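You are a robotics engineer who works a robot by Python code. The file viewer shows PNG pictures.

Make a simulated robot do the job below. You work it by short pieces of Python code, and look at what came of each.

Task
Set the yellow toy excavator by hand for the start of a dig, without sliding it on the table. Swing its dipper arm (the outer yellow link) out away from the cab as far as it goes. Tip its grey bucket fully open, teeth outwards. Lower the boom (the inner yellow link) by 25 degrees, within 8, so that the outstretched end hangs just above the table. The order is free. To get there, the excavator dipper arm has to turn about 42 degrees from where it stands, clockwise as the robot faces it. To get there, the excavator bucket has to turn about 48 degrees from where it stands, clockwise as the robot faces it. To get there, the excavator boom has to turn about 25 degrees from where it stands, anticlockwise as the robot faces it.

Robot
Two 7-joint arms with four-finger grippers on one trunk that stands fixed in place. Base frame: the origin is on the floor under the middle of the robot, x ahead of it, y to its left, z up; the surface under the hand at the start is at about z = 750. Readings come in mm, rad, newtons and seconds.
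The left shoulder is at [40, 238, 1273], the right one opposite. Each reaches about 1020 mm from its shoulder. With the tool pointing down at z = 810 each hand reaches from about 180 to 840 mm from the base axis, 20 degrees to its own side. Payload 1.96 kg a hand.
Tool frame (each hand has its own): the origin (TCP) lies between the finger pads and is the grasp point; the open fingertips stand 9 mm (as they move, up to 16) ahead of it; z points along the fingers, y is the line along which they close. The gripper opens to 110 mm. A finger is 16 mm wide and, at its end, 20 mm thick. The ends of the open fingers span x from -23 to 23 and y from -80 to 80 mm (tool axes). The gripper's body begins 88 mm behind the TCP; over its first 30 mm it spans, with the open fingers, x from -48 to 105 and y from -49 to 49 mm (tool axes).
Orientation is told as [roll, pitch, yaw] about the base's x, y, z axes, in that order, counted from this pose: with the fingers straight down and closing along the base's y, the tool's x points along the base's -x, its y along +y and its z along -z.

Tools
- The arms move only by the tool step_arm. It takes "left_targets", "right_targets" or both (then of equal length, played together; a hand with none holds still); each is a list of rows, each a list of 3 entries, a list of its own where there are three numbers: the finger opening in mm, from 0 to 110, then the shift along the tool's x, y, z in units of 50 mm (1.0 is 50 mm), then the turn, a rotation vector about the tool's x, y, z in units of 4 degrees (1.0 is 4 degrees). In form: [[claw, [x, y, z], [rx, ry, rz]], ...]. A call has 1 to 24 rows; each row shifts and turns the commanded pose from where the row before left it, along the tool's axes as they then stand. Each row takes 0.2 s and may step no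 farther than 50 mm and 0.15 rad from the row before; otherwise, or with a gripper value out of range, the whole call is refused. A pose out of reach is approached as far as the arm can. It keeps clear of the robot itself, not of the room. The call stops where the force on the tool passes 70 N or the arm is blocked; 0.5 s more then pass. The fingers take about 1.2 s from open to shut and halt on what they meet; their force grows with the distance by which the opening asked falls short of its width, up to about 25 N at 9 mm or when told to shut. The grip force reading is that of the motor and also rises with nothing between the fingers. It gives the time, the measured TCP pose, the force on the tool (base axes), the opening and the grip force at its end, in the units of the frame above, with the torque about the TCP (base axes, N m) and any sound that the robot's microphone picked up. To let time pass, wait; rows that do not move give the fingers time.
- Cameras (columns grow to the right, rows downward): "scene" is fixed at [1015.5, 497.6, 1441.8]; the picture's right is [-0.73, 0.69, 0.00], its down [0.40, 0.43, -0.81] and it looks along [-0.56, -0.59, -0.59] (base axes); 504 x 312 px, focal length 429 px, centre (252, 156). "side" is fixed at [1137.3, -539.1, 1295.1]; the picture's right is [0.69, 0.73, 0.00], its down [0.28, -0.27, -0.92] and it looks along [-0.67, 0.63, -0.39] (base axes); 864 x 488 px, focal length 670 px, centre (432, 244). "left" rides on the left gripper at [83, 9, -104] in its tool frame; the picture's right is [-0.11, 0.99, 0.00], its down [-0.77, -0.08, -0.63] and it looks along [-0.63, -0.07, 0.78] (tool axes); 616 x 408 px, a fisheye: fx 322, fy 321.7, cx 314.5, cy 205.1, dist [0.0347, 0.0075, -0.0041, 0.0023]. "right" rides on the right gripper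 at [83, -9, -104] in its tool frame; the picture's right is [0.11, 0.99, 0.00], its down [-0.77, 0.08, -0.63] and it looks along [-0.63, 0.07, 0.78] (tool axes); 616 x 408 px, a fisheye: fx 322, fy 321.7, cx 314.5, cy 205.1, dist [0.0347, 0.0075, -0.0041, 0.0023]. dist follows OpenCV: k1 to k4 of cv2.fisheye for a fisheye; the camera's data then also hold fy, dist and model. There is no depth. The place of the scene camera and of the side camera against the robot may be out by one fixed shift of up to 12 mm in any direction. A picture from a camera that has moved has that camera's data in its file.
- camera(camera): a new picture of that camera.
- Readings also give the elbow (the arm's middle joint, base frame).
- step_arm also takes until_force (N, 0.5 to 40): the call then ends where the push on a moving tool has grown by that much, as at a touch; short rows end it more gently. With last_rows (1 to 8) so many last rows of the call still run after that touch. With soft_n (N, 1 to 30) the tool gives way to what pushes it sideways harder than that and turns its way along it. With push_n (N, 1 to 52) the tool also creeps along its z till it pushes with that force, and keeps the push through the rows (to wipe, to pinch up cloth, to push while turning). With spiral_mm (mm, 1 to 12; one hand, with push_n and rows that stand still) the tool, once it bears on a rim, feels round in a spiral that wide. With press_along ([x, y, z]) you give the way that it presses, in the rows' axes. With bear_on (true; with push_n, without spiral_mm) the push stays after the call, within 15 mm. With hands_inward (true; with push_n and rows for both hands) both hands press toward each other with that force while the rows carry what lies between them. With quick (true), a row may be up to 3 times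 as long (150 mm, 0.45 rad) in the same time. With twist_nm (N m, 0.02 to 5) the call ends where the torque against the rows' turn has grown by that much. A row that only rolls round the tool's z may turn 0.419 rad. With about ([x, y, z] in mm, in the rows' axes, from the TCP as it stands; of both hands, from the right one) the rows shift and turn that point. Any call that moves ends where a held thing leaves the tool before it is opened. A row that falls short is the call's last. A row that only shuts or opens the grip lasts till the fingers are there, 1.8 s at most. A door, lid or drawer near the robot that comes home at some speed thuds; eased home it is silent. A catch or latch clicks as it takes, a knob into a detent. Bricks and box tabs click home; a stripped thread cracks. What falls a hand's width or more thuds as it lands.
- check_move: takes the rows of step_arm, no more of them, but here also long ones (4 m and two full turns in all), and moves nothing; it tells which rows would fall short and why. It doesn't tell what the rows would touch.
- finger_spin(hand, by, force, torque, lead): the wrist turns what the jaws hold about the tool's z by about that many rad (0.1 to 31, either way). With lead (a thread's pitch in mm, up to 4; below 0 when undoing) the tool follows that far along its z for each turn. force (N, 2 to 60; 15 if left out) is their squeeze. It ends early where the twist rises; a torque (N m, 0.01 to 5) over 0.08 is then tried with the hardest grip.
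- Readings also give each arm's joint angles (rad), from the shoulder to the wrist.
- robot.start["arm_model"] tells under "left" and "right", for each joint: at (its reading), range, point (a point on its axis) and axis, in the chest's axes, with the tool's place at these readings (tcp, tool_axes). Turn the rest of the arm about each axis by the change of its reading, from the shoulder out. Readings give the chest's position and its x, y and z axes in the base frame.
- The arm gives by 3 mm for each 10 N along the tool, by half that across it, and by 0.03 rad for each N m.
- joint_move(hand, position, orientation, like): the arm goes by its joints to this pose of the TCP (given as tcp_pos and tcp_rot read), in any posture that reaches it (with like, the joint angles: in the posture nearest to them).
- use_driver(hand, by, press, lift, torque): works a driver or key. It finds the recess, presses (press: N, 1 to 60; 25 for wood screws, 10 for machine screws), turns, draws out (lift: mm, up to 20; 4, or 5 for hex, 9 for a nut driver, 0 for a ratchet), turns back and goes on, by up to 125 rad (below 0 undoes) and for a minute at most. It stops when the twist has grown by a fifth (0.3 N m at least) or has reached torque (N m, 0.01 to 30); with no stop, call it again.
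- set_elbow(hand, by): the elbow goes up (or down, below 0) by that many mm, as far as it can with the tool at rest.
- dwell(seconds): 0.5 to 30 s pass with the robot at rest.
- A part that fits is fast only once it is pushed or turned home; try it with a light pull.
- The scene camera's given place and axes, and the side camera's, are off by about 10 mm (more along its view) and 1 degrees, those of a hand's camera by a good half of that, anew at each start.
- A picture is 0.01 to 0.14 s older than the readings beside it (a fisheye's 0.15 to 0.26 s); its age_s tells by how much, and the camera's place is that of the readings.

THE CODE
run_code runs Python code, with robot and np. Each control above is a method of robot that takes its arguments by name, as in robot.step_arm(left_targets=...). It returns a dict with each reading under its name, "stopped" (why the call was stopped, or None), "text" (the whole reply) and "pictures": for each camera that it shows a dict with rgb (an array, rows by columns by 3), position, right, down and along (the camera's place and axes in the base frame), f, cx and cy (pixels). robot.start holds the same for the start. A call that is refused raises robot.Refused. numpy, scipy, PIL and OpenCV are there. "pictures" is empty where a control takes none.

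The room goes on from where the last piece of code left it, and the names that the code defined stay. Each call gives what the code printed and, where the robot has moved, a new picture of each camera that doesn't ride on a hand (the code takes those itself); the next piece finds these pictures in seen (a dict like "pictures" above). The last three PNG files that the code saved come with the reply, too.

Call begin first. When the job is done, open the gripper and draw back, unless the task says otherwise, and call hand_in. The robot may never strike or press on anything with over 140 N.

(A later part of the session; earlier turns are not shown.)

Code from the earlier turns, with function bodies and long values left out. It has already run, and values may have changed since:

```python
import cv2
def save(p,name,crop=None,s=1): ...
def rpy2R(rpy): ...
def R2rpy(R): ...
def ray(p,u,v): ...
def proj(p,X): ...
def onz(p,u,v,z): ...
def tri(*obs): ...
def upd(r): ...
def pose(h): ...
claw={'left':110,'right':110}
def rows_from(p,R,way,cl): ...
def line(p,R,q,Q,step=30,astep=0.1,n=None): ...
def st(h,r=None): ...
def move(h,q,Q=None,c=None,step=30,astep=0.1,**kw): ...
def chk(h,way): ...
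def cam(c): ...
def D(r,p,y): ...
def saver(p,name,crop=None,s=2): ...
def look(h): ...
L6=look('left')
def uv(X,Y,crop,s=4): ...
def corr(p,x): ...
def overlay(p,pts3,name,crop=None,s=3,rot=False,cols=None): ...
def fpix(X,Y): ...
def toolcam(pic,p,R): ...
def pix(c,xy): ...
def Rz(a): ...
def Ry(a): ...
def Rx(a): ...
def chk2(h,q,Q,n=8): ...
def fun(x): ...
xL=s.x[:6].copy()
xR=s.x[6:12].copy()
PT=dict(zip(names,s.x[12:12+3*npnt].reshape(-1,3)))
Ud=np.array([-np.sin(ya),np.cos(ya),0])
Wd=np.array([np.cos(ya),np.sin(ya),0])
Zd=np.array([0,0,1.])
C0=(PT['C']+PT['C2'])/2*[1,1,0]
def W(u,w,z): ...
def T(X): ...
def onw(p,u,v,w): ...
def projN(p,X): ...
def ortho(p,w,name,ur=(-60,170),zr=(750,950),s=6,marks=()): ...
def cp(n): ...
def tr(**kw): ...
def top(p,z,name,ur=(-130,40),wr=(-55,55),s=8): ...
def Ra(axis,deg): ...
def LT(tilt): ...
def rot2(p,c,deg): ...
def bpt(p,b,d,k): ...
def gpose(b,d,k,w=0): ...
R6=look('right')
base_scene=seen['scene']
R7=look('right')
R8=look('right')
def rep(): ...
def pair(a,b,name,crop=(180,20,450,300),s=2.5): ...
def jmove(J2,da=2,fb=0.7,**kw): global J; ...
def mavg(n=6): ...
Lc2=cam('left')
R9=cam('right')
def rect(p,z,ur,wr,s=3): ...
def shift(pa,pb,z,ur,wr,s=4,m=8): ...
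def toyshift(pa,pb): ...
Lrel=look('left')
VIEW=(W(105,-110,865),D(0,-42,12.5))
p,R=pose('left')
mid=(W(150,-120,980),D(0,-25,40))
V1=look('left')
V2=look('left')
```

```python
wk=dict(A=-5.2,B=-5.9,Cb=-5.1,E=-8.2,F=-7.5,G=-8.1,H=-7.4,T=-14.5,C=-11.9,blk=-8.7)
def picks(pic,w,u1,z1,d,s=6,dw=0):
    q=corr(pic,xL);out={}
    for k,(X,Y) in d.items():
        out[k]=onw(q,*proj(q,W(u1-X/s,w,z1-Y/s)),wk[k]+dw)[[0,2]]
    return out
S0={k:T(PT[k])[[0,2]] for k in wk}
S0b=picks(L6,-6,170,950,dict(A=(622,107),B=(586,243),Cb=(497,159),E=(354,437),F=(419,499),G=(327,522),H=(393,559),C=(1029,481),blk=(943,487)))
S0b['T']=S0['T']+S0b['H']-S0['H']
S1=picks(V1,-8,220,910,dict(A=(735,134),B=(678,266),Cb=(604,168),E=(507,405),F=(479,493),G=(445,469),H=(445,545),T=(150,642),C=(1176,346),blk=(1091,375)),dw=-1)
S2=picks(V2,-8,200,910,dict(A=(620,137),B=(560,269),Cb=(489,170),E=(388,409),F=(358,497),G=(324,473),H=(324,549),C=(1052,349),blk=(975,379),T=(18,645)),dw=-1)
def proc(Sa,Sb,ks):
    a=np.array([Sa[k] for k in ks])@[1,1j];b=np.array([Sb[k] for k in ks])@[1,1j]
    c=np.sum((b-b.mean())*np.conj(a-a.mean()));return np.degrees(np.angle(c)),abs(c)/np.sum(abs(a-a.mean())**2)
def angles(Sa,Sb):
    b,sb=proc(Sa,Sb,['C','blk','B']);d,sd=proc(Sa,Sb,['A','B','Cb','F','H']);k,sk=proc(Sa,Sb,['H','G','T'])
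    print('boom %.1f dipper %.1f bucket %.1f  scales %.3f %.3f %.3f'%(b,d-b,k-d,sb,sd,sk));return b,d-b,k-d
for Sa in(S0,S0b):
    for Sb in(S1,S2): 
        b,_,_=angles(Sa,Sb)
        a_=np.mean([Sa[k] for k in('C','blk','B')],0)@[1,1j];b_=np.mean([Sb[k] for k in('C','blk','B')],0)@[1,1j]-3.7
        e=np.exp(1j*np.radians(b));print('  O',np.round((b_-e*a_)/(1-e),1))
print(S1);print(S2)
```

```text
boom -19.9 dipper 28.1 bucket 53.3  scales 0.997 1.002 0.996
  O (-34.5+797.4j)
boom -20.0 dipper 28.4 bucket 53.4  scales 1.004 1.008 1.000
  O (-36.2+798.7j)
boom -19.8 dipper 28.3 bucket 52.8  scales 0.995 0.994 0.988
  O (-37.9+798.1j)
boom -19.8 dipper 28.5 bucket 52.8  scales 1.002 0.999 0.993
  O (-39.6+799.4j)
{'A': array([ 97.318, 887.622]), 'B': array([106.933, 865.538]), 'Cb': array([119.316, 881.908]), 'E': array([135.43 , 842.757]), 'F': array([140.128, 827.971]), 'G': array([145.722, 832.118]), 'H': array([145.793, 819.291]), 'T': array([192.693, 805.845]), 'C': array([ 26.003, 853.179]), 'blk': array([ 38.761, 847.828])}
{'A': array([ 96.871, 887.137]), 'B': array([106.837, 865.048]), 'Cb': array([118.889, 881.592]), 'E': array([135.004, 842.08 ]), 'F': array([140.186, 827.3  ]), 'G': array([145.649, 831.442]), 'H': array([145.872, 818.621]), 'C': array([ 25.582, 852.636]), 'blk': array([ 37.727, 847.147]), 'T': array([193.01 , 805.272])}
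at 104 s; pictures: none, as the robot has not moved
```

```python
Bb=np.array([106.9,865.3]);Hh=np.array([145.8,819.0]);Oo=np.array([-33.3,798.5])
TILT=24;zdir=np.array([-np.sin(np.radians(TILT)),-np.cos(np.radians(TILT))])
K=np.array([167.,830.]);TCP0=K-7*zdir;J=np.zeros(3);WB=-2.0
q0,Q0=gpose(0,0,0,WB)
move('left',W(110,-125,900),VIEW[1],step=20)
move('left',*mid,c=52)
move('left',q0-110*Q0[:,2],Q0)
move('left',q0-35*Q0[:,2],Q0,step=15)
r=move('left',q0,Q0,step=5,until_force=3)
upd(robot.dwell(seconds=0.5));move('left',q0,Q0,step=5)
L12=look('left');print(T(pose('left')[0]),T(q0))
q=corr(L12,xL)
hp=[Hh+rot2(np.array(x)-[103.8,856.9],np.zeros(2),61.4) for x in[(138,845),(129,859),(114,808.6)]]
overlay(L12,[(q,W(u,w+WB,z),'red') for u,z in hp for w in(-16.7,16.7)],'a.png',(180,30,450,300),4)
```

```text
left t 105.0 pos [652.  -11.4 901.5] rpy [ -0.2 -41.9  12.4] F [-0.3, 0.2, 0.2] M [-0.02, 0.03, -0.02] w 109.5 gf 0.1 stop None
left t 107.0 pos [646.4  29.1 979. ] rpy [  0.2 -25.1  40.2] F [0.0, -0.2, 0.0] M [-0.02, 0.03, 0.01] w 52.8 gf 2.7 stop None
left t 110.3 pos [748.1 118.3 937. ] rpy [ -0.4  23.9 102.3] F [-0.1, 0.1, -0.4] M [0.01, 0.01, -0.04] w 52.8 gf 3.1 stop None
left t 111.9 pos [755.6  88.6 868.9] rpy [  0.1  24.1 102.4] F [-1.0, -0.1, -0.1] M [-0.02, 0.04, 0.02] w 52.8 gf 2.7 stop None
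left t 114.0 pos [757.4  75.2 835.6] rpy [  0.   24.1 102.3] F [-0.1, 0.7, 0.2] M [0.01, 0.05, -0.02] w 52.8 gf 3.5 stop None
left t 115.1 pos [757.1  76.  836.4] rpy [ -0.2  24.1 102.7] F [0.3, 0.6, 0.2] M [-0.01, -0.02, -0.02] w 52.8 gf 3.0 stop None
[170.146  -2.043 837.8  ] [169.847  -2.    836.395]
at 116 s; pictures: scene, side, a.png
```

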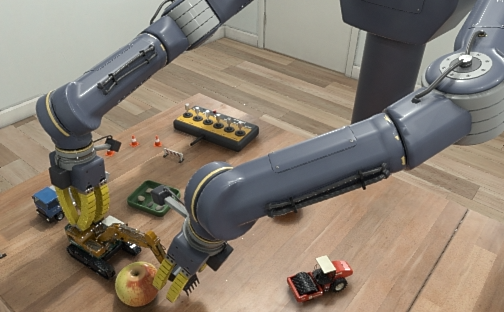

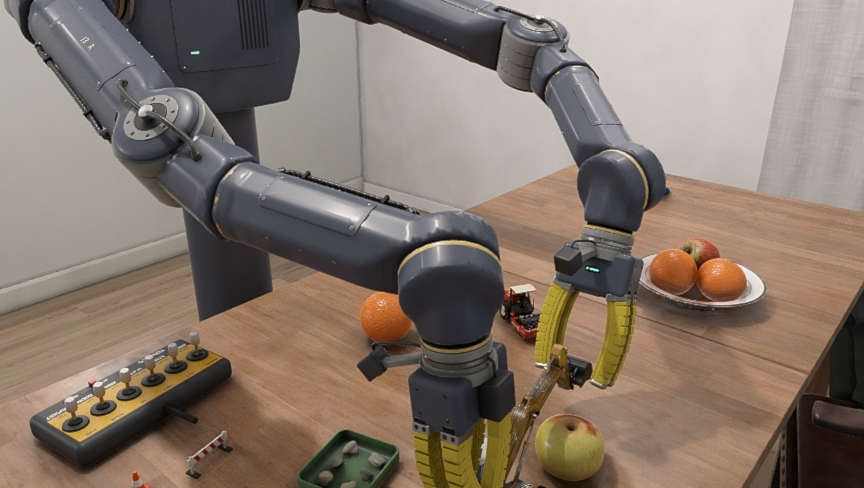

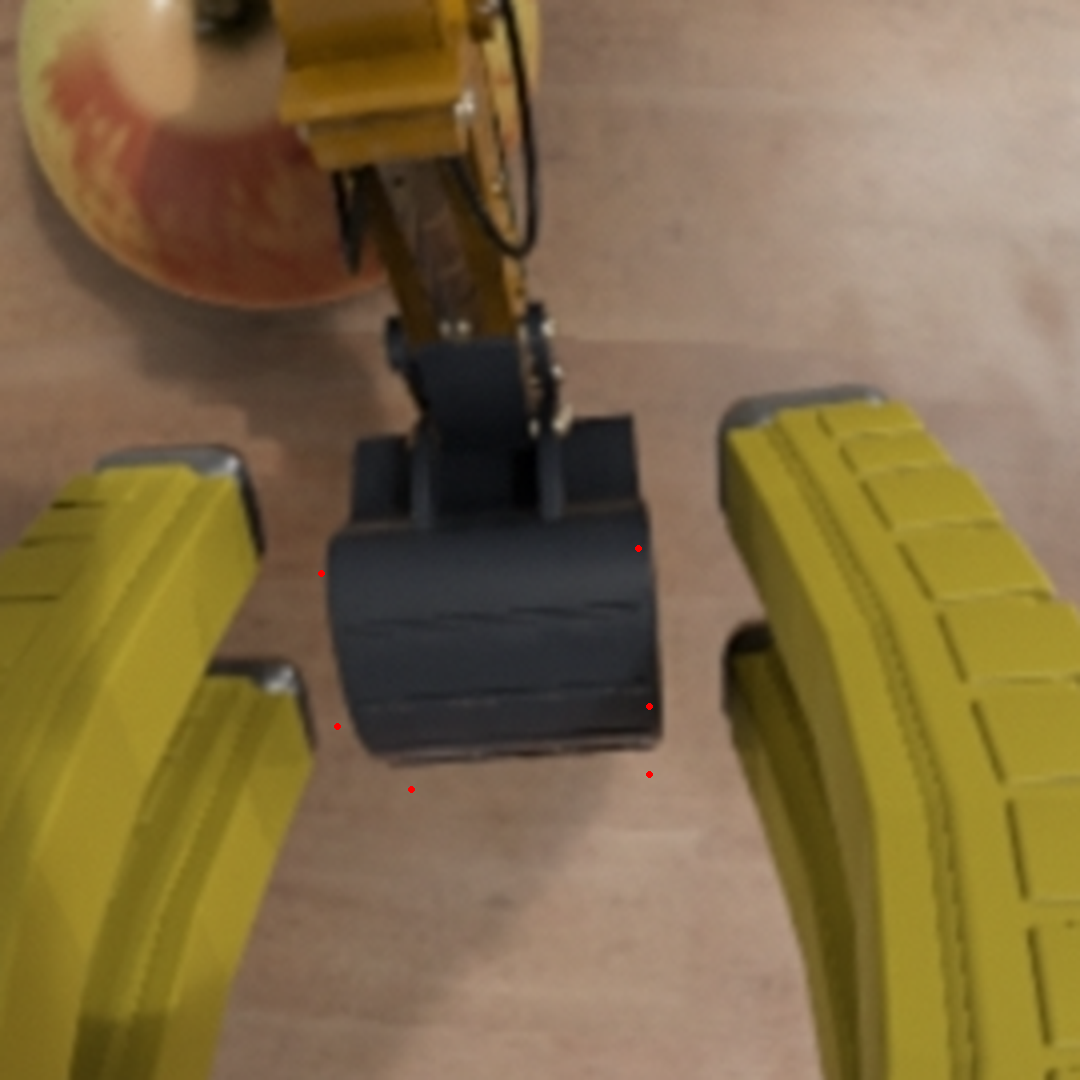

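```python
WB=-3.0
move('left',gpose(0,0,0,WB)[0],Q0,step=5)
for c in(40,33,26):
    upd(robot.step_arm(left_targets=[[c,[0,0,0],[0,0,0]]]*3));claw['left']=c
rep();Lg2=cam('left')
def ts():
    a,b=corr(R8,xR),corr(cam('right'),xR)
    t=shift(a,b,749,(-190,-130),(-70,-10));f=shift(a,b,770,(-15,22),(-50,-32),m=12);r_=shift(a,b,770,(-110,-75),(-50,-32),m=12);c=shift(a,b,824,(-52,-4),(-40,-18),m=12)
    print('   toy: table',t,'front',f,'rear',r_,'cab',c);return f[0]-t[0]
ts()
for d in(4,8,12):
    jmove([0,d,0],da=1);m,f=mavg(2);u=ts()
    if abs(u-3.5)>1.2 or abs(m)>0.15: break
Ld=cam('left');pair(Lg2,Ld,'a.png',(180,0,450,300))
```

```text
left t 116.0 pos [756.8  74.  836. ] rpy [ -0.1  23.8 102.7] F [-0.1, -0.2, 0.6] M [0.02, 0.0, -0.01] w 52.8 gf 2.7 stop None
J [0. 0. 0.] tcp [168.3  -3.6 835.4] model [169.8  -3.  836.4] tilt 23.5 exp 24.0 F uwz [ 0.2 -0.2  0.1] M uwz [-0.03 -0.01  0.01] w 32.0 12.8 | R [-80.1  -4.7 827.6] [-0.6 -0.6 11.6]
   toy: table (0.25, 0.25, 0.99) front (3.5, -0.25, 0.88) rear (4.25, -0.5, 0.68) cab (3.5, -0.25, 0.96)
J [0. 4. 0.] tcp [171.9  -3.3 839.7] model [171.7  -3.  840.9] tilt 19.9 exp 20.0 F uwz [-1.8 -0.6 -0.6] M uwz [ 0.06 -0.03  0.04] w 31.5 12.7 | R [-79.7  -4.8 827.6] [ 0.8 -1.5 11.4]
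   avg F uwz [-1.86 -0.24 -0.5 ] Mw 0.009 about H,B,O 0.03 -0.071 -0.017
   toy: table (0.25, 0.0, 0.99) front (4.25, 0.0, 0.91) rear (4.5, -0.25, 0.74) cab (4.25, 0.0, 0.96)
J [0. 8. 0.] tcp [172.8  -2.9 845.2] model [173.3  -3.  845.4] tilt 15.8 exp 16.0 F uwz [-0.2 -0.7 -0.8] M uwz [-0.02  0.04 -0.04] w 31.5 12.5 | R [-80.1  -4.7 827.6] [ 0.8 -0.  11.5]
   avg F uwz [-0.49 -0.19 -0.78] Mw 0.001 about H,B,O -0.006 -0.061 -0.137
   toy: table (0.25, 0.25, 0.99) front (3.75, 0.25, 0.87) rear (4.25, -0.25, 0.73) cab (3.75, 0.25, 0.97)
J [ 0. 12.  0.] tcp [173.8  -2.7 849.7] model [174.5  -3.  850.1] tilt 11.7 exp 12.0 F uwz [-1.   0.4 -1.1] M uwz [0.04 0.01 0.08] w 31.5 12.5 | R [-80.1  -4.6 827.6] [ 1.1 -0.1 11.6]
   avg F uwz [-0.51  0.34 -1.18] Mw 0.014 about H,B,O 0.002 -0.074 -0.206
   toy: table (-1.0, 0.25, 0.99) front (3.25, 0.0, 0.88) rear (3.25, -0.5, 0.74) cab (3.25, 0.0, 0.97)
at 129 s; pictures: scene, side, a.png
```

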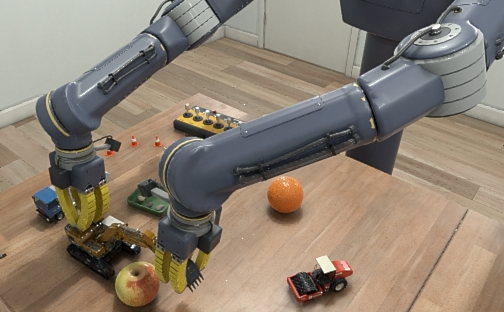

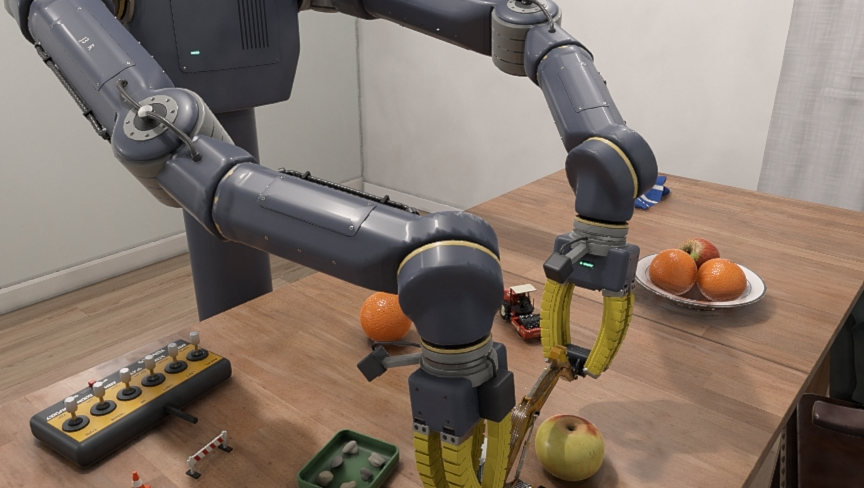

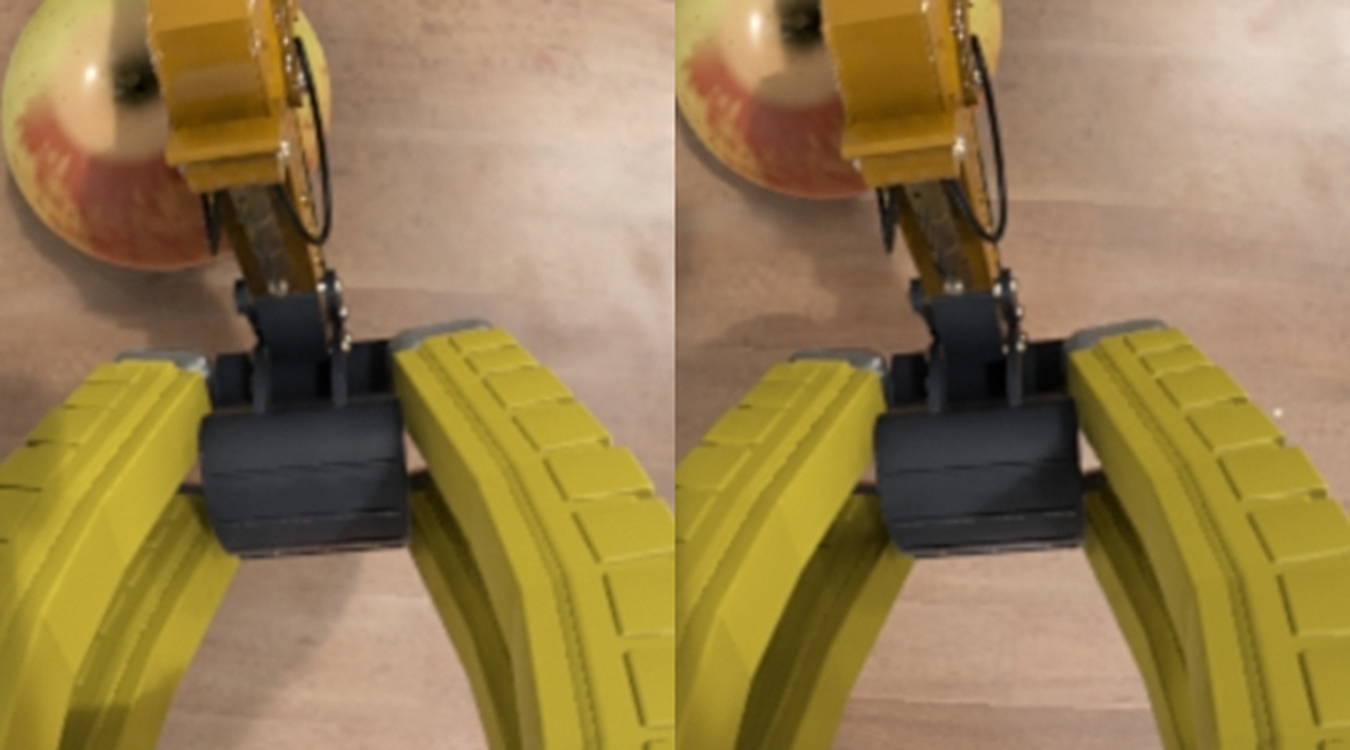

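```python
for d in(14,16,18,20,22):
    jmove([0,d,0],da=1);m,f=mavg(3);u=ts()
    if abs(u-3.5)>1.5 or abs(m)>0.08 or f>3: break
Ld2=cam('left');pair(Ld,Ld2,'a.png',(180,0,450,300))
```

```text
J [ 0. 14.  0.] tcp [174.9  -2.  852.9] model [175.   -3.  852.5] tilt 9.8 exp 10.0 F uwz [-0.7 -0.6 -1. ] M uwz [ 0.    0.03 -0.09] w 31.5 12.7 | R [-80.2  -4.7 827.6] [ 0.6 -0.5 11.7]
   avg F uwz [-0.34 -0.77 -0.86] Mw -0.001 about H,B,O -0.01 -0.064 -0.162
   toy: table (-1.0, 0.0, 0.99) front (3.0, 0.0, 0.86) rear (3.0, -0.5, 0.69) cab (3.0, 0.0, 0.97)
J [ 0. 16.  0.] tcp [172.8  -3.1 854.2] model [175.4  -3.  854.9] tilt 7.7 exp 8.0 F uwz [-1.2  0.4 -0.9] M uwz [-0.   -0.03  0.06] w 31.5 13.2 | R [-80.1  -4.6 827.6] [ 0.6  0.2 11.6]
   avg F uwz [-1.04  0.3  -0.91] Mw -0.018 about H,B,O -0.008 -0.09 -0.148
   toy: table (-1.0, 0.25, 0.98) front (3.0, 0.0, 0.88) rear (3.25, -0.5, 0.76) cab (3.0, 0.0, 0.96)
J [ 0. 18.  0.] tcp [174.  -3. 857.] model [175.7  -3.  857.3] tilt 5.8 exp 6.0 F uwz [-0.4 -0.  -0.8] M uwz [ 0.02  0.   -0.02] w 31.5 12.4 | R [-80.1  -4.6 827.6] [ 0.5  0.3 12. ]
   avg F uwz [-0.2   0.29 -0.94] Mw -0.006 about H,B,O -0.016 -0.071 -0.189
   toy: table (-1.0, 0.25, 0.98) front (3.25, 0.0, 0.89) rear (3.25, -0.5, 0.74) cab (3.25, 0.0, 0.97)
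J [ 0. 20.  0.] tcp [174.5  -3.4 859.2] model [175.9  -3.  859.7] tilt 4.0 exp 4.0 F uwz [-0.6 -0.5 -1.2] M uwz [-0.01 -0.01  0.04] w 31.5 13.0 | R [-80.   -4.7 827.6] [ 0.9 -0.2 11.6]
   avg F uwz [-0.91  0.23 -0.7 ] Mw 0.001 about H,B,O 0.012 -0.052 -0.089
   toy: table (-1.0, 0.25, 0.98) front (3.5, 0.25, 0.87) rear (3.25, -0.5, 0.75) cab (3.25, 0.0, 0.96)
J [ 0. 22.  0.] tcp [174.3  -2.2 861.2] model [176.1  -3.  862.1] tilt 1.9 exp 2.0 F uwz [-2.4 -0.8 -1.4] M uwz [ 0.01 -0.07 -0.02] w 31.5 12.4 | R [-79.8  -4.7 827.5] [ 1.3 -0.6 11.4]
   avg F uwz [-2.44 -0.8  -1.46] Mw -0.03 about H,B,O 0.009 -0.138 -0.179
   toy: table (-1.0, -0.25, 0.98) front (3.75, 0.0, 0.9) rear (3.5, -0.5, 0.75) cab (3.5, 0.0, 0.96)
at 143 s; pictures: scene, side, a.png
```

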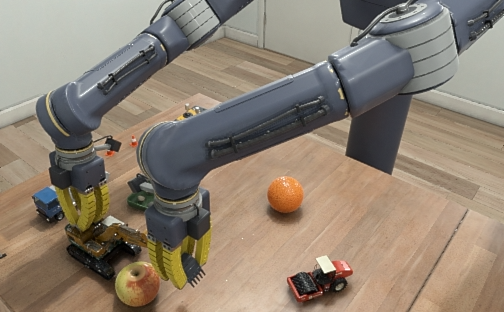

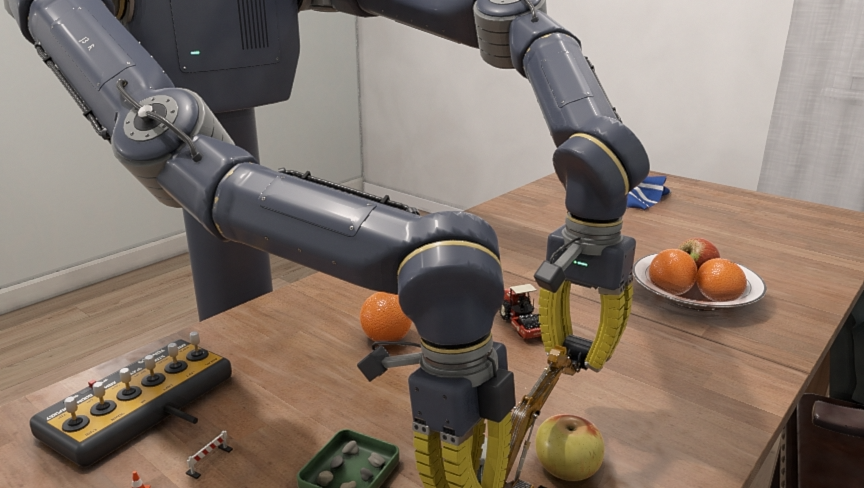

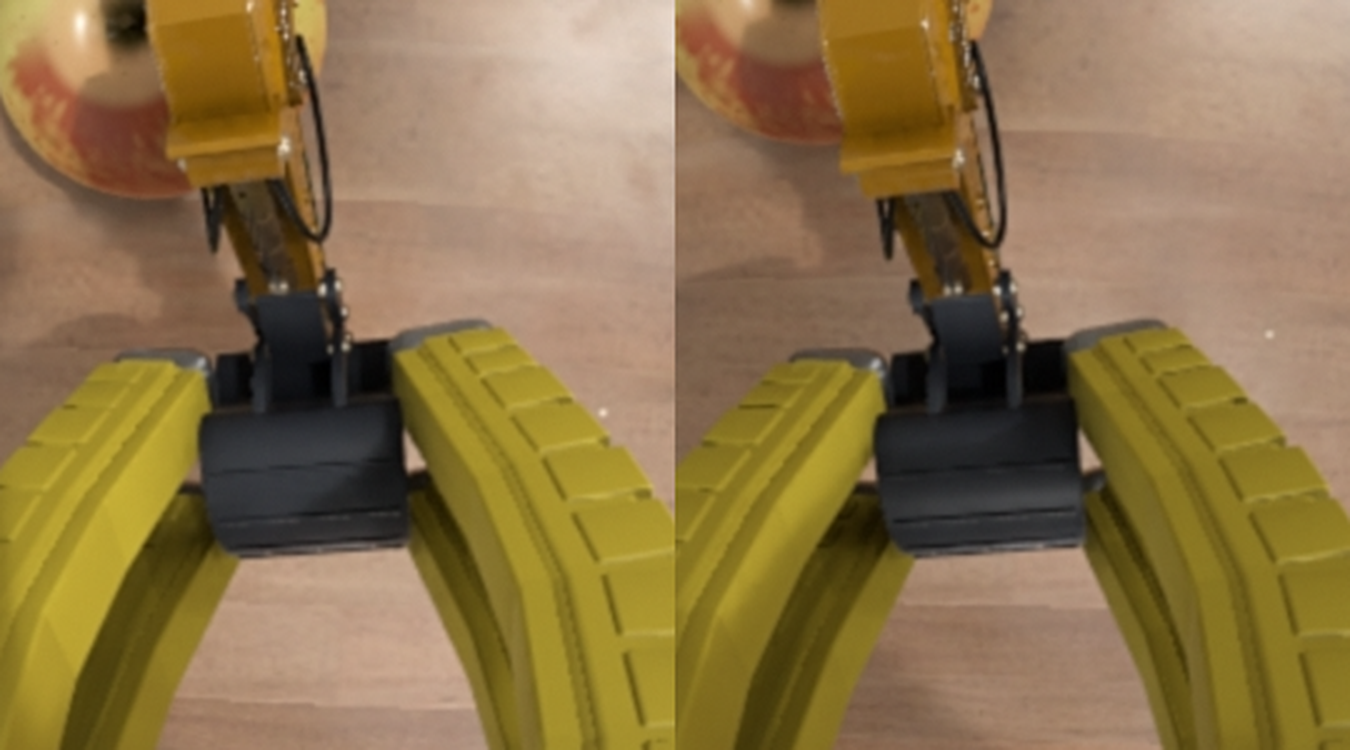

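```python
jmove([0.4,23.5,0],da=0.75);m,f=mavg(4);u=ts()
Ld3=cam('left');pair(Ld2,Ld3,'a.png',(180,0,450,300))
```

```text
J [ 0.4 23.5  0. ] tcp [174.6  -3.3 863.6] model [175.7  -3.  865.4] tilt 0.1 exp 0.10000000000000142 F uwz [-2.9 -0.4 -2.2] M uwz [-0.02 -0.05  0.04] w 31.6 12.7 | R [-78.9  -5.  827.2] [ 2.1 -0.7 11.9]
   avg F uwz [-2.64 -0.29 -1.92] Mw -0.06 about H,B,O -0.02 -0.194 -0.283
   toy: table (-0.5, 0.5, 0.97) front (4.0, 0.5, 0.88) rear (4.75, -0.25, 0.77) cab (3.5, 0.25, 0.96)
at 146 s; pictures: scene, side, a.png
```

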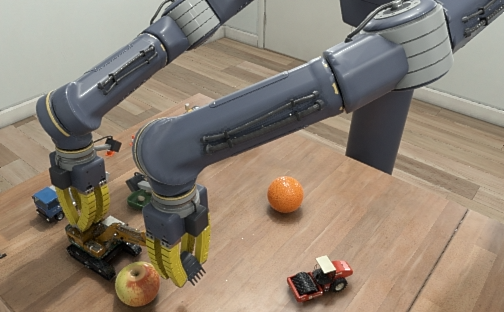

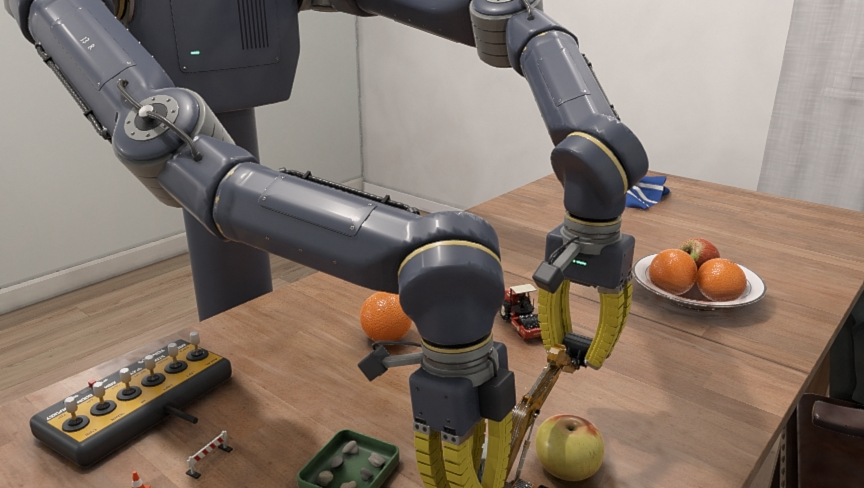

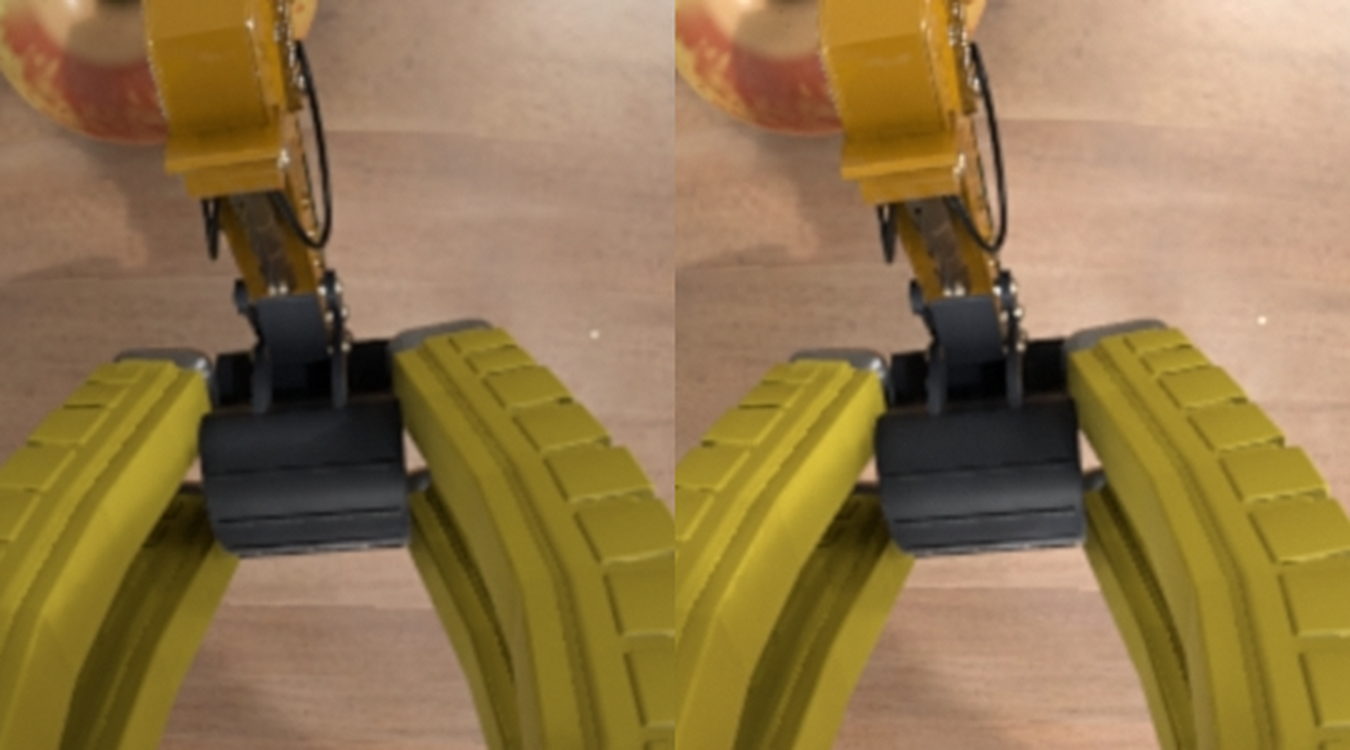

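```python
upd(robot.step_arm(left_targets=[[52,[0,0,0],[0,0,0]]]*4));claw['left']=52
upd(robot.dwell(seconds=0.5));st('left');ts()
p,R=pose('left');move('left',p-R[:,2]*30,R,step=10)
move('left',W(190,-10,975),LT(10),step=20)
move('left',*mid,c=110)
move('left',W(112,-115,865),VIEW[1],step=20)
V3=look('left');st('right')
ortho(corr(V3,xL),-8,'a.png',(-30,230),(750,910),6)
```

```text
left t 148.4 pos [754.7  79.1 865.9] rpy [ -0.2  -0.2 102.8] F [0.3, 1.1, -0.6] M [0.0, 0.0, 0.01] w 52.9 gf 2.9 stop None
   toy: table (-0.5, 0.5, 0.97) front (3.75, 0.75, 0.91) rear (4.25, 0.0, 0.75) cab (3.25, 0.25, 0.96)
left t 149.6 pos [755.   79.5 894.4] rpy [ -0.2  -0.2 102.8] F [0.8, -0.5, -0.5] M [-0.01, 0.02, -0.04] w 52.9 gf 3.3 stop None
left t 151.1 pos [747.5  91.9 974.6] rpy [  0.1  10.  102.3] F [0.3, -1.0, -0.1] M [0.03, 0.02, -0.03] w 52.9 gf 2.7 stop None
left t 154.2 pos [647.3  30.4 982.1] rpy [  0.3 -24.7  40. ] F [-0.4, 0.2, 0.2] M [0.01, -0.02, 0.0] w 109.6 gf 0.1 stop None
left t 156.1 pos [659.5  -8.  863.2] rpy [ -0.3 -42.2  12.4] F [-0.1, 0.8, -0.4] M [-0.01, 0.0, 0.01] w 109.6 gf 0.1 stop None
right t 156.6 pos [ 808.9 -168.7  827. ] rpy [ 0.  -7.  12.4] F [0.2, 0.9, 10.7] M [0.01, 0.21, -0.01] w 2.2 gf 19.2 stop None
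at 157 s; pictures: scene, side, a.png
```

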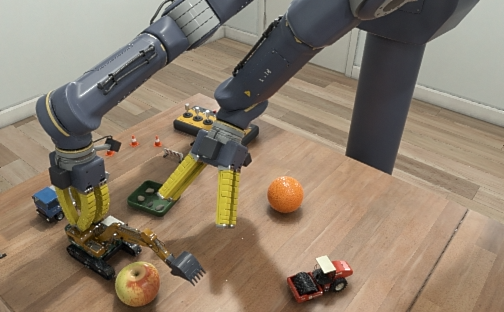

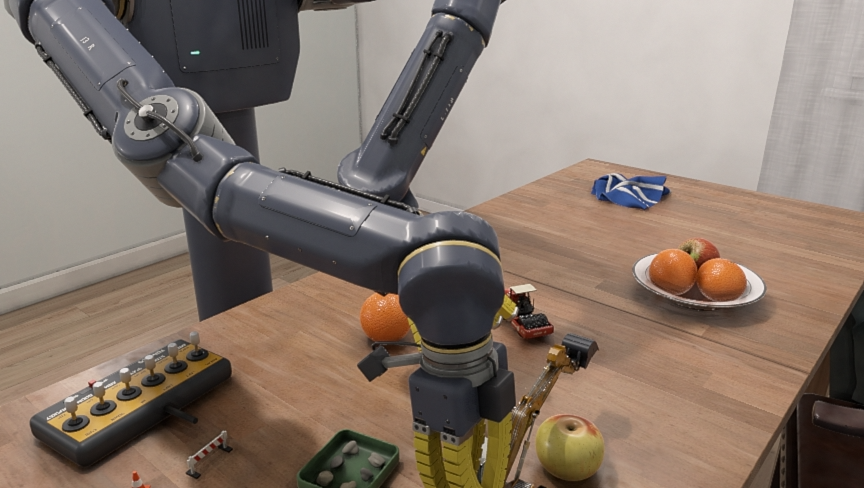

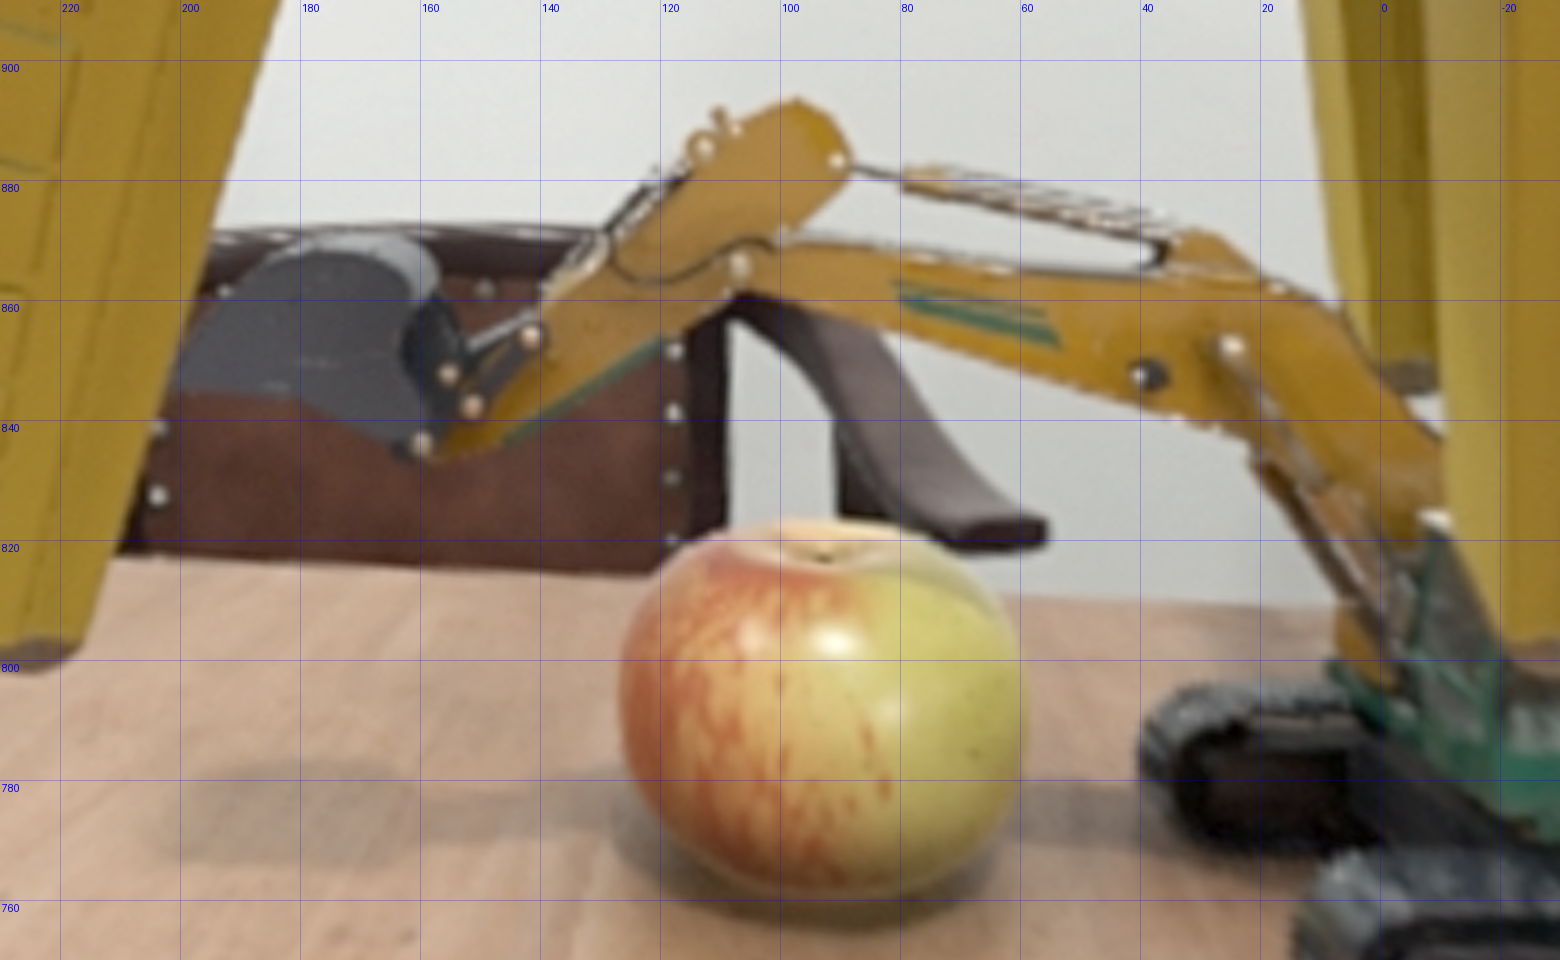

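```python
move('left',W(135,-115,865),VIEW[1],step=20)
V4=look('left')
ortho(corr(V4,xL),-8,'a.png',(-30,230),(750,910),6)
S3=picks(V3,-8,230,910,dict(A=(837,160),B=(739,266),Cb=(704,147),E=(531,336),F=(472,406),G=(449,373),H=(421,443),C=(1232,346),blk=(1149,375)),dw=-1)
b,_=proc(S0,S3,['C','blk','B']);d,_=proc(S0,S3,['A','B','Cb','F','H']);k,_=proc(S0,S3,['H','G']);print(b,d-b,k-d,S3)
```

```text
left t 157.4 pos [656.1  16.2 865.2] rpy [  0.1 -42.1  12.4] F [-0.5, 0.1, 0.4] M [0.0, -0.01, 0.01] w 109.6 gf 0.1 stop None
-19.76927821105471 48.70280464337387 56.570331688580154 {'A': array([ 90.226, 883.283]), 'B': array([106.74 , 865.556]), 'Cb': array([112.551, 885.463]), 'E': array([141.431, 854.178]), 'F': array([151.285, 842.431]), 'G': array([155.042, 848.024]), 'H': array([159.78 , 836.255]), 'C': array([ 26.734, 853.094]), 'blk': array([ 39.121, 847.798])}
at 158 s; pictures: scene, side, a.png
```

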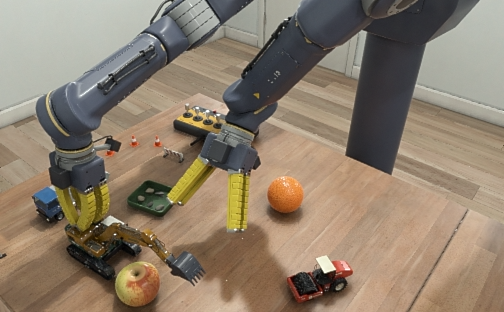

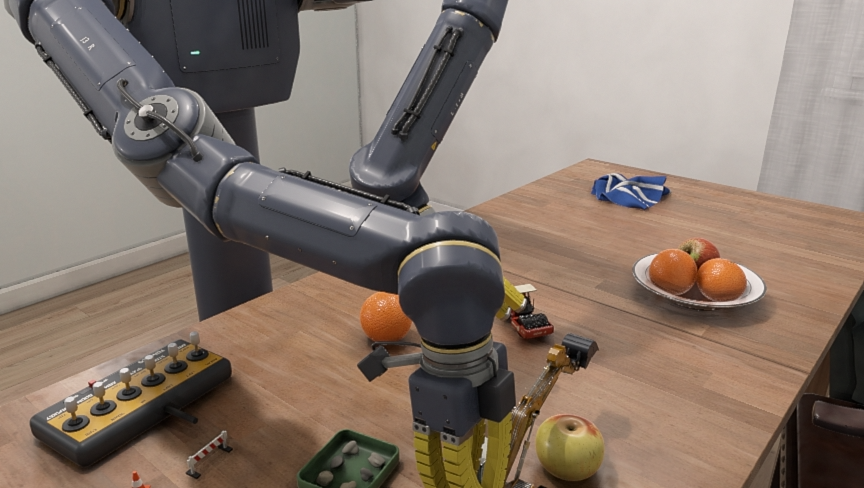

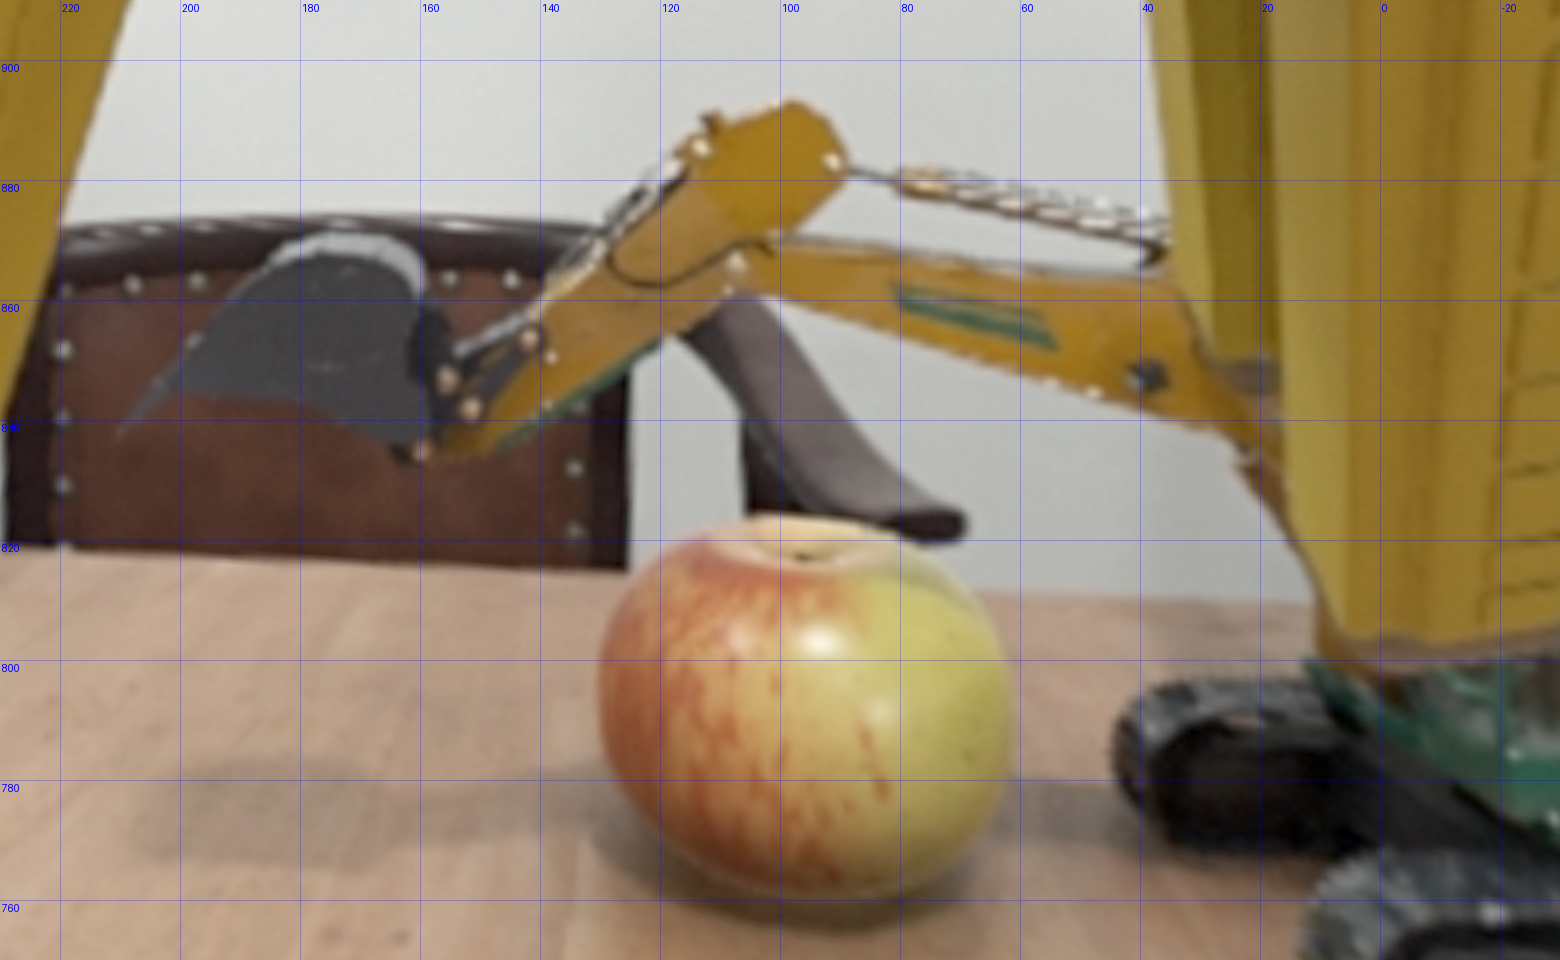

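```python
S4=picks(V4,-8,230,910,dict(A=(832,161),B=(737,263),Cb=(701,147),E=(529,338),F=(471,408),G=(447,378),H=(421,451),T=(117,438),blk=(1149,377)),dw=-1)
S4['C']=S3['C'];angles(S0,S4);print(S4['T'])
heel=np.array([98.,893.5]);Oo=np.array([-32.8,798.5]);QP=LT(8)
def ppose(b,up=0):
    c=rot2(heel,Oo,b);return W(c[0],-2.5,c[1]+up)-QP@np.array([15,0,10.]),QP
move('left',W(130,-125,910),VIEW[1],step=20)
move('left',W(150,-120,990),mid[1],c=0)
move('left',W(150,-10,990),QP)
move('left',*ppose(0,20),step=15)
upd(robot.dwell(seconds=0.5));move('left',*ppose(0,12),step=4)
L13=look('left');print(T(pose('left')[0]),T(ppose(0,12)[0]))
q=corr(L13,xL)
overlay(L13,[(q,W(98,w-2.5,893.5),'red') for w in(-5,5)],'a.png',(180,0,450,300),3.5)
save(cam('side'),'b.png',(480,260,640,420),6)
```

```text
boom -19.3 dipper 47.5 bucket 53.6  scales 0.991 1.007 0.998
[208.65  838.709]
left t 158.8 pos [646.5   9.8 911.1] rpy [  0.1 -42.1  12.5] F [0.1, 0.0, -0.1] M [-0.03, 0.0, 0.0] w 109.6 gf 0.0 stop None
left t 160.5 pos [645.9  27.9 990.5] rpy [  0.2 -24.6  39.9] F [0.0, 0.8, 0.0] M [0.01, 0.03, 0.0] w 0.1 gf 20.9 stop None
left t 163.5 pos [757.2  53.8 990.4] rpy [ -0.1   8.2 102.3] F [-0.7, 0.7, -0.4] M [-0.02, 0.02, 0.0] w 0.1 gf 20.8 stop None
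left t 165.1 pos [767.   21.2 919.7] rpy [  0.2   7.6 102.8] F [0.4, 0.2, 0.4] M [0.05, -0.01, -0.01] w 0.1 gf 20.5 stop None
left t 166.4 pos [771.5  19.1 913.9] rpy [ -0.2   8.2 102.3] F [0.2, -0.4, 0.0] M [0.01, 0.03, -0.03] w 0.1 gf 20.0 stop None
[112.898  -0.702 914.2  ] [114.246  -2.5   913.315]
at 167 s; pictures: scene, side, a.png, b.png
```

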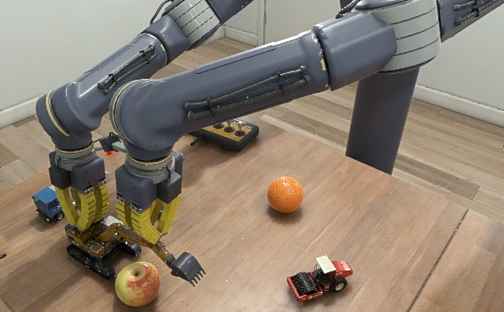

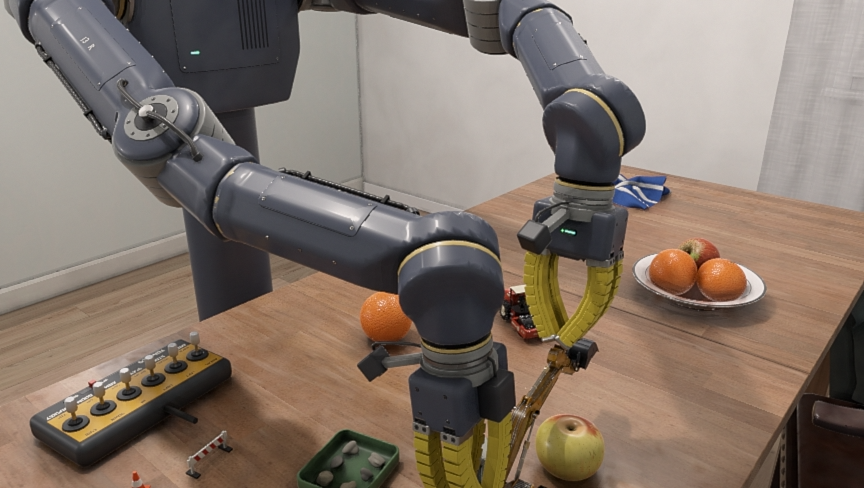

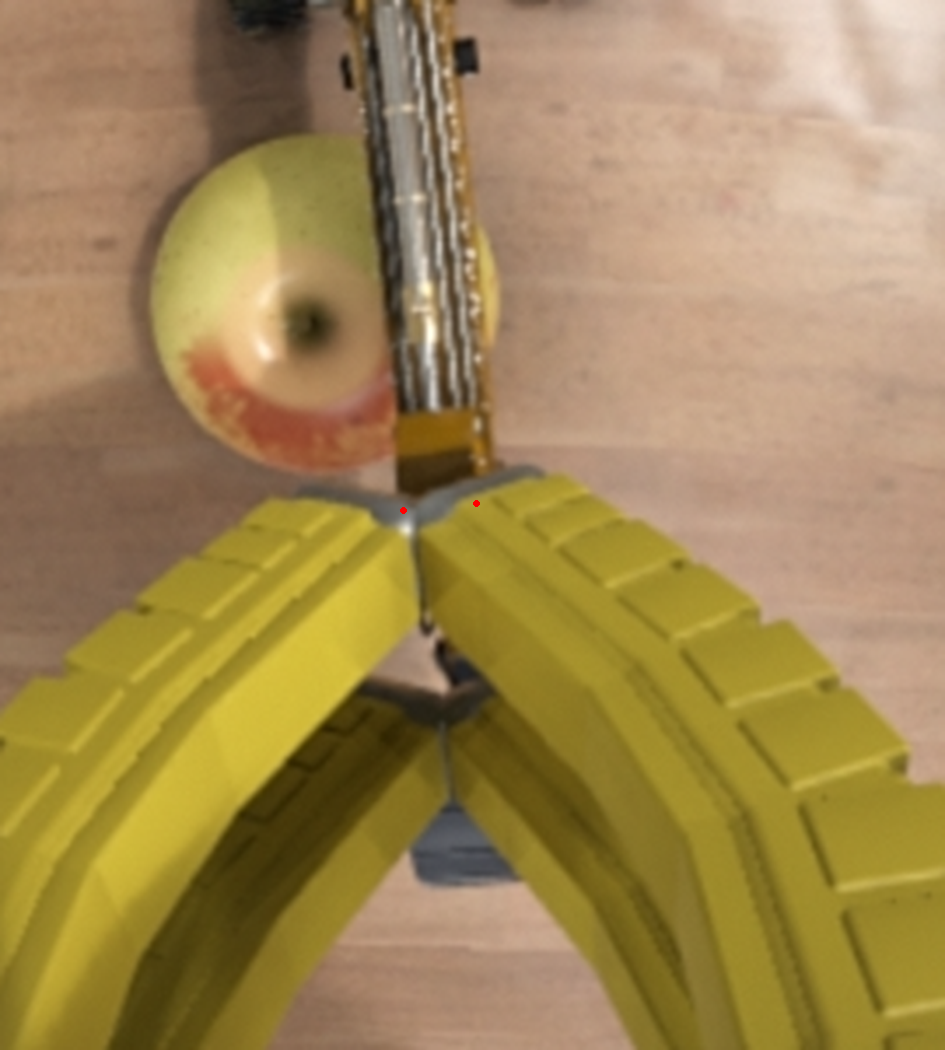

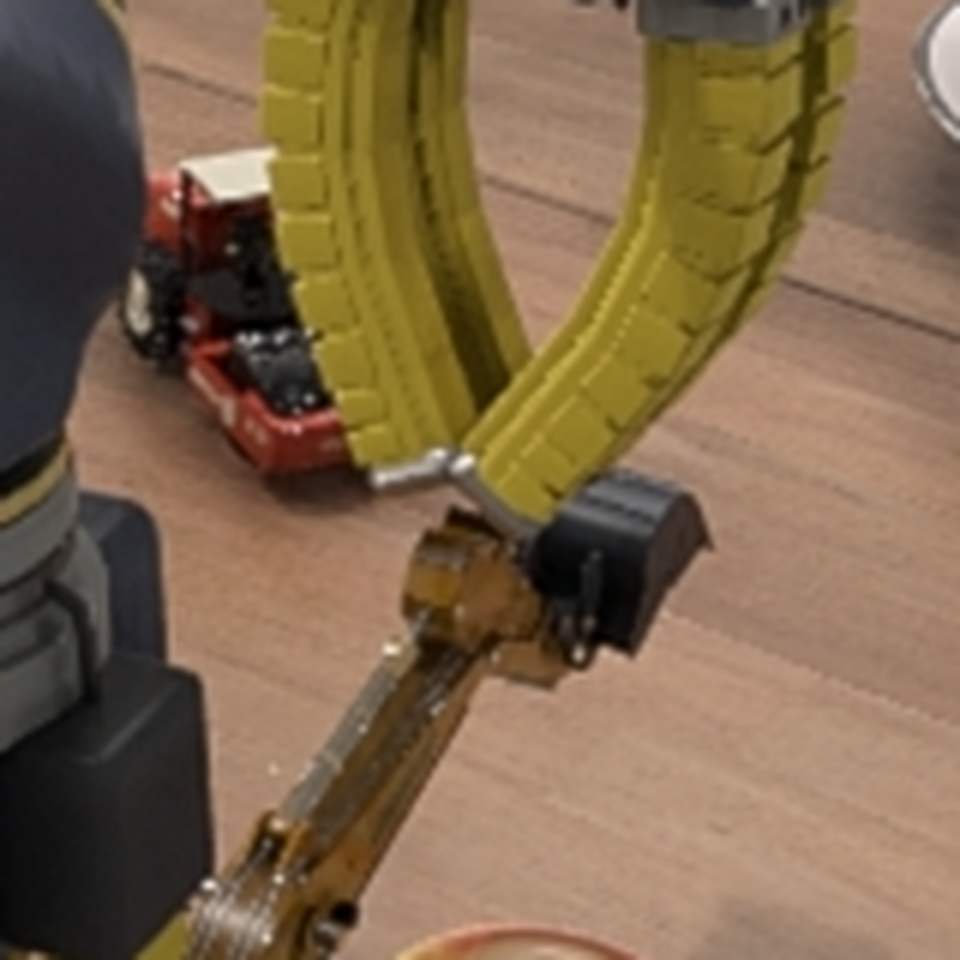

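```python
def prep():
    r=upd(robot.dwell(seconds=0.6));F=np.array(r['left_mean force']);p,R=pose('left');c=T(p+R@[15,0,10.])
    ang=np.degrees(np.angle((c[0]-Oo[0]+1j*(c[2]-Oo[1]))/((heel-Oo)@[1,1j])))
    print('   contact',c.round(1),'ang',round(ang,1),'F uwz',np.round([F@Ud,F@Wd,F[2]],1))
    return F
move('left',*ppose(0,5),step=2);prep()
move('left',*ppose(0,0),step=1.5);prep()
for b in(-2,-4,-6.2):
    move('left',*ppose(b),step=1.2);F=prep();ts()
    if np.linalg.norm(F)>8: break
save(cam('side'),'b.png',(480,260,640,420),6)
```

```text
left t 168.1 pos [768.9  21.6 906.3] rpy [ -0.3   8.2 102.3] F [-0.5, 0.1, -0.6] M [-0.01, 0.02, 0.02] w 0.1 gf 21.2 stop None
   contact [ 99.6  -2.9 898.5] ang 1.1 F uwz [-0.1  0.3  0.2]
left t 169.9 pos [770.8  18.9 902.5] rpy [  0.1   7.6 102.8] F [-0.5, 1.0, 0.6] M [0.01, 0.01, 0.0] w 0.1 gf 20.9 stop None
   contact [ 96.2  -1.7 894.5] ang 0.6 F uwz [-0.   0.2  0.2]
left t 172.4 pos [768.   23.7 895.6] rpy [  0.1   8.1 102.4] F [-0.2, 0.6, 0.1] M [0.0, 0.02, 0.02] w 0.1 gf 20.5 stop None
   contact [102.4  -1.5 888.1] ang -2.5 F uwz [0.2 0.1 0.3]
   toy: table (1.25, 0.0, 0.98) front (4.25, -0.25, 0.89) rear (5.25, -0.75, 0.74) cab (4.0, -0.5, 0.96)
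left t 174.1 pos [767.   25.8 892.5] rpy [  0.1   8.1 102.4] F [-0.3, -0.1, 0.9] M [-0.01, 0.01, -0.02] w 0.1 gf 21.3 stop None
   contact [104.   -3.8 884.6] ang -3.8 F uwz [-0.1  0.3  0.1]
   toy: table (1.25, 0.0, 0.98) front (4.25, -0.25, 0.89) rear (5.25, -0.75, 0.72) cab (3.75, -0.5, 0.95)
left t 176.1 pos [766.7  29.1 885.2] rpy [  0.1   8.1 102.4] F [-0.7, -0.3, 0.4] M [0.0, 0.01, 0.0] w 0.1 gf 20.4 stop None
   contact [107.4  -3.5 877.3] ang -6.6 F uwz [ 0.4  0.2 -0.2]
   toy: table (1.25, 0.0, 0.98) front (4.25, -0.25, 0.88) rear (5.0, -0.75, 0.71) cab (3.75, -0.5, 0.95)
at 177 s; pictures: scene, side, b.png
```

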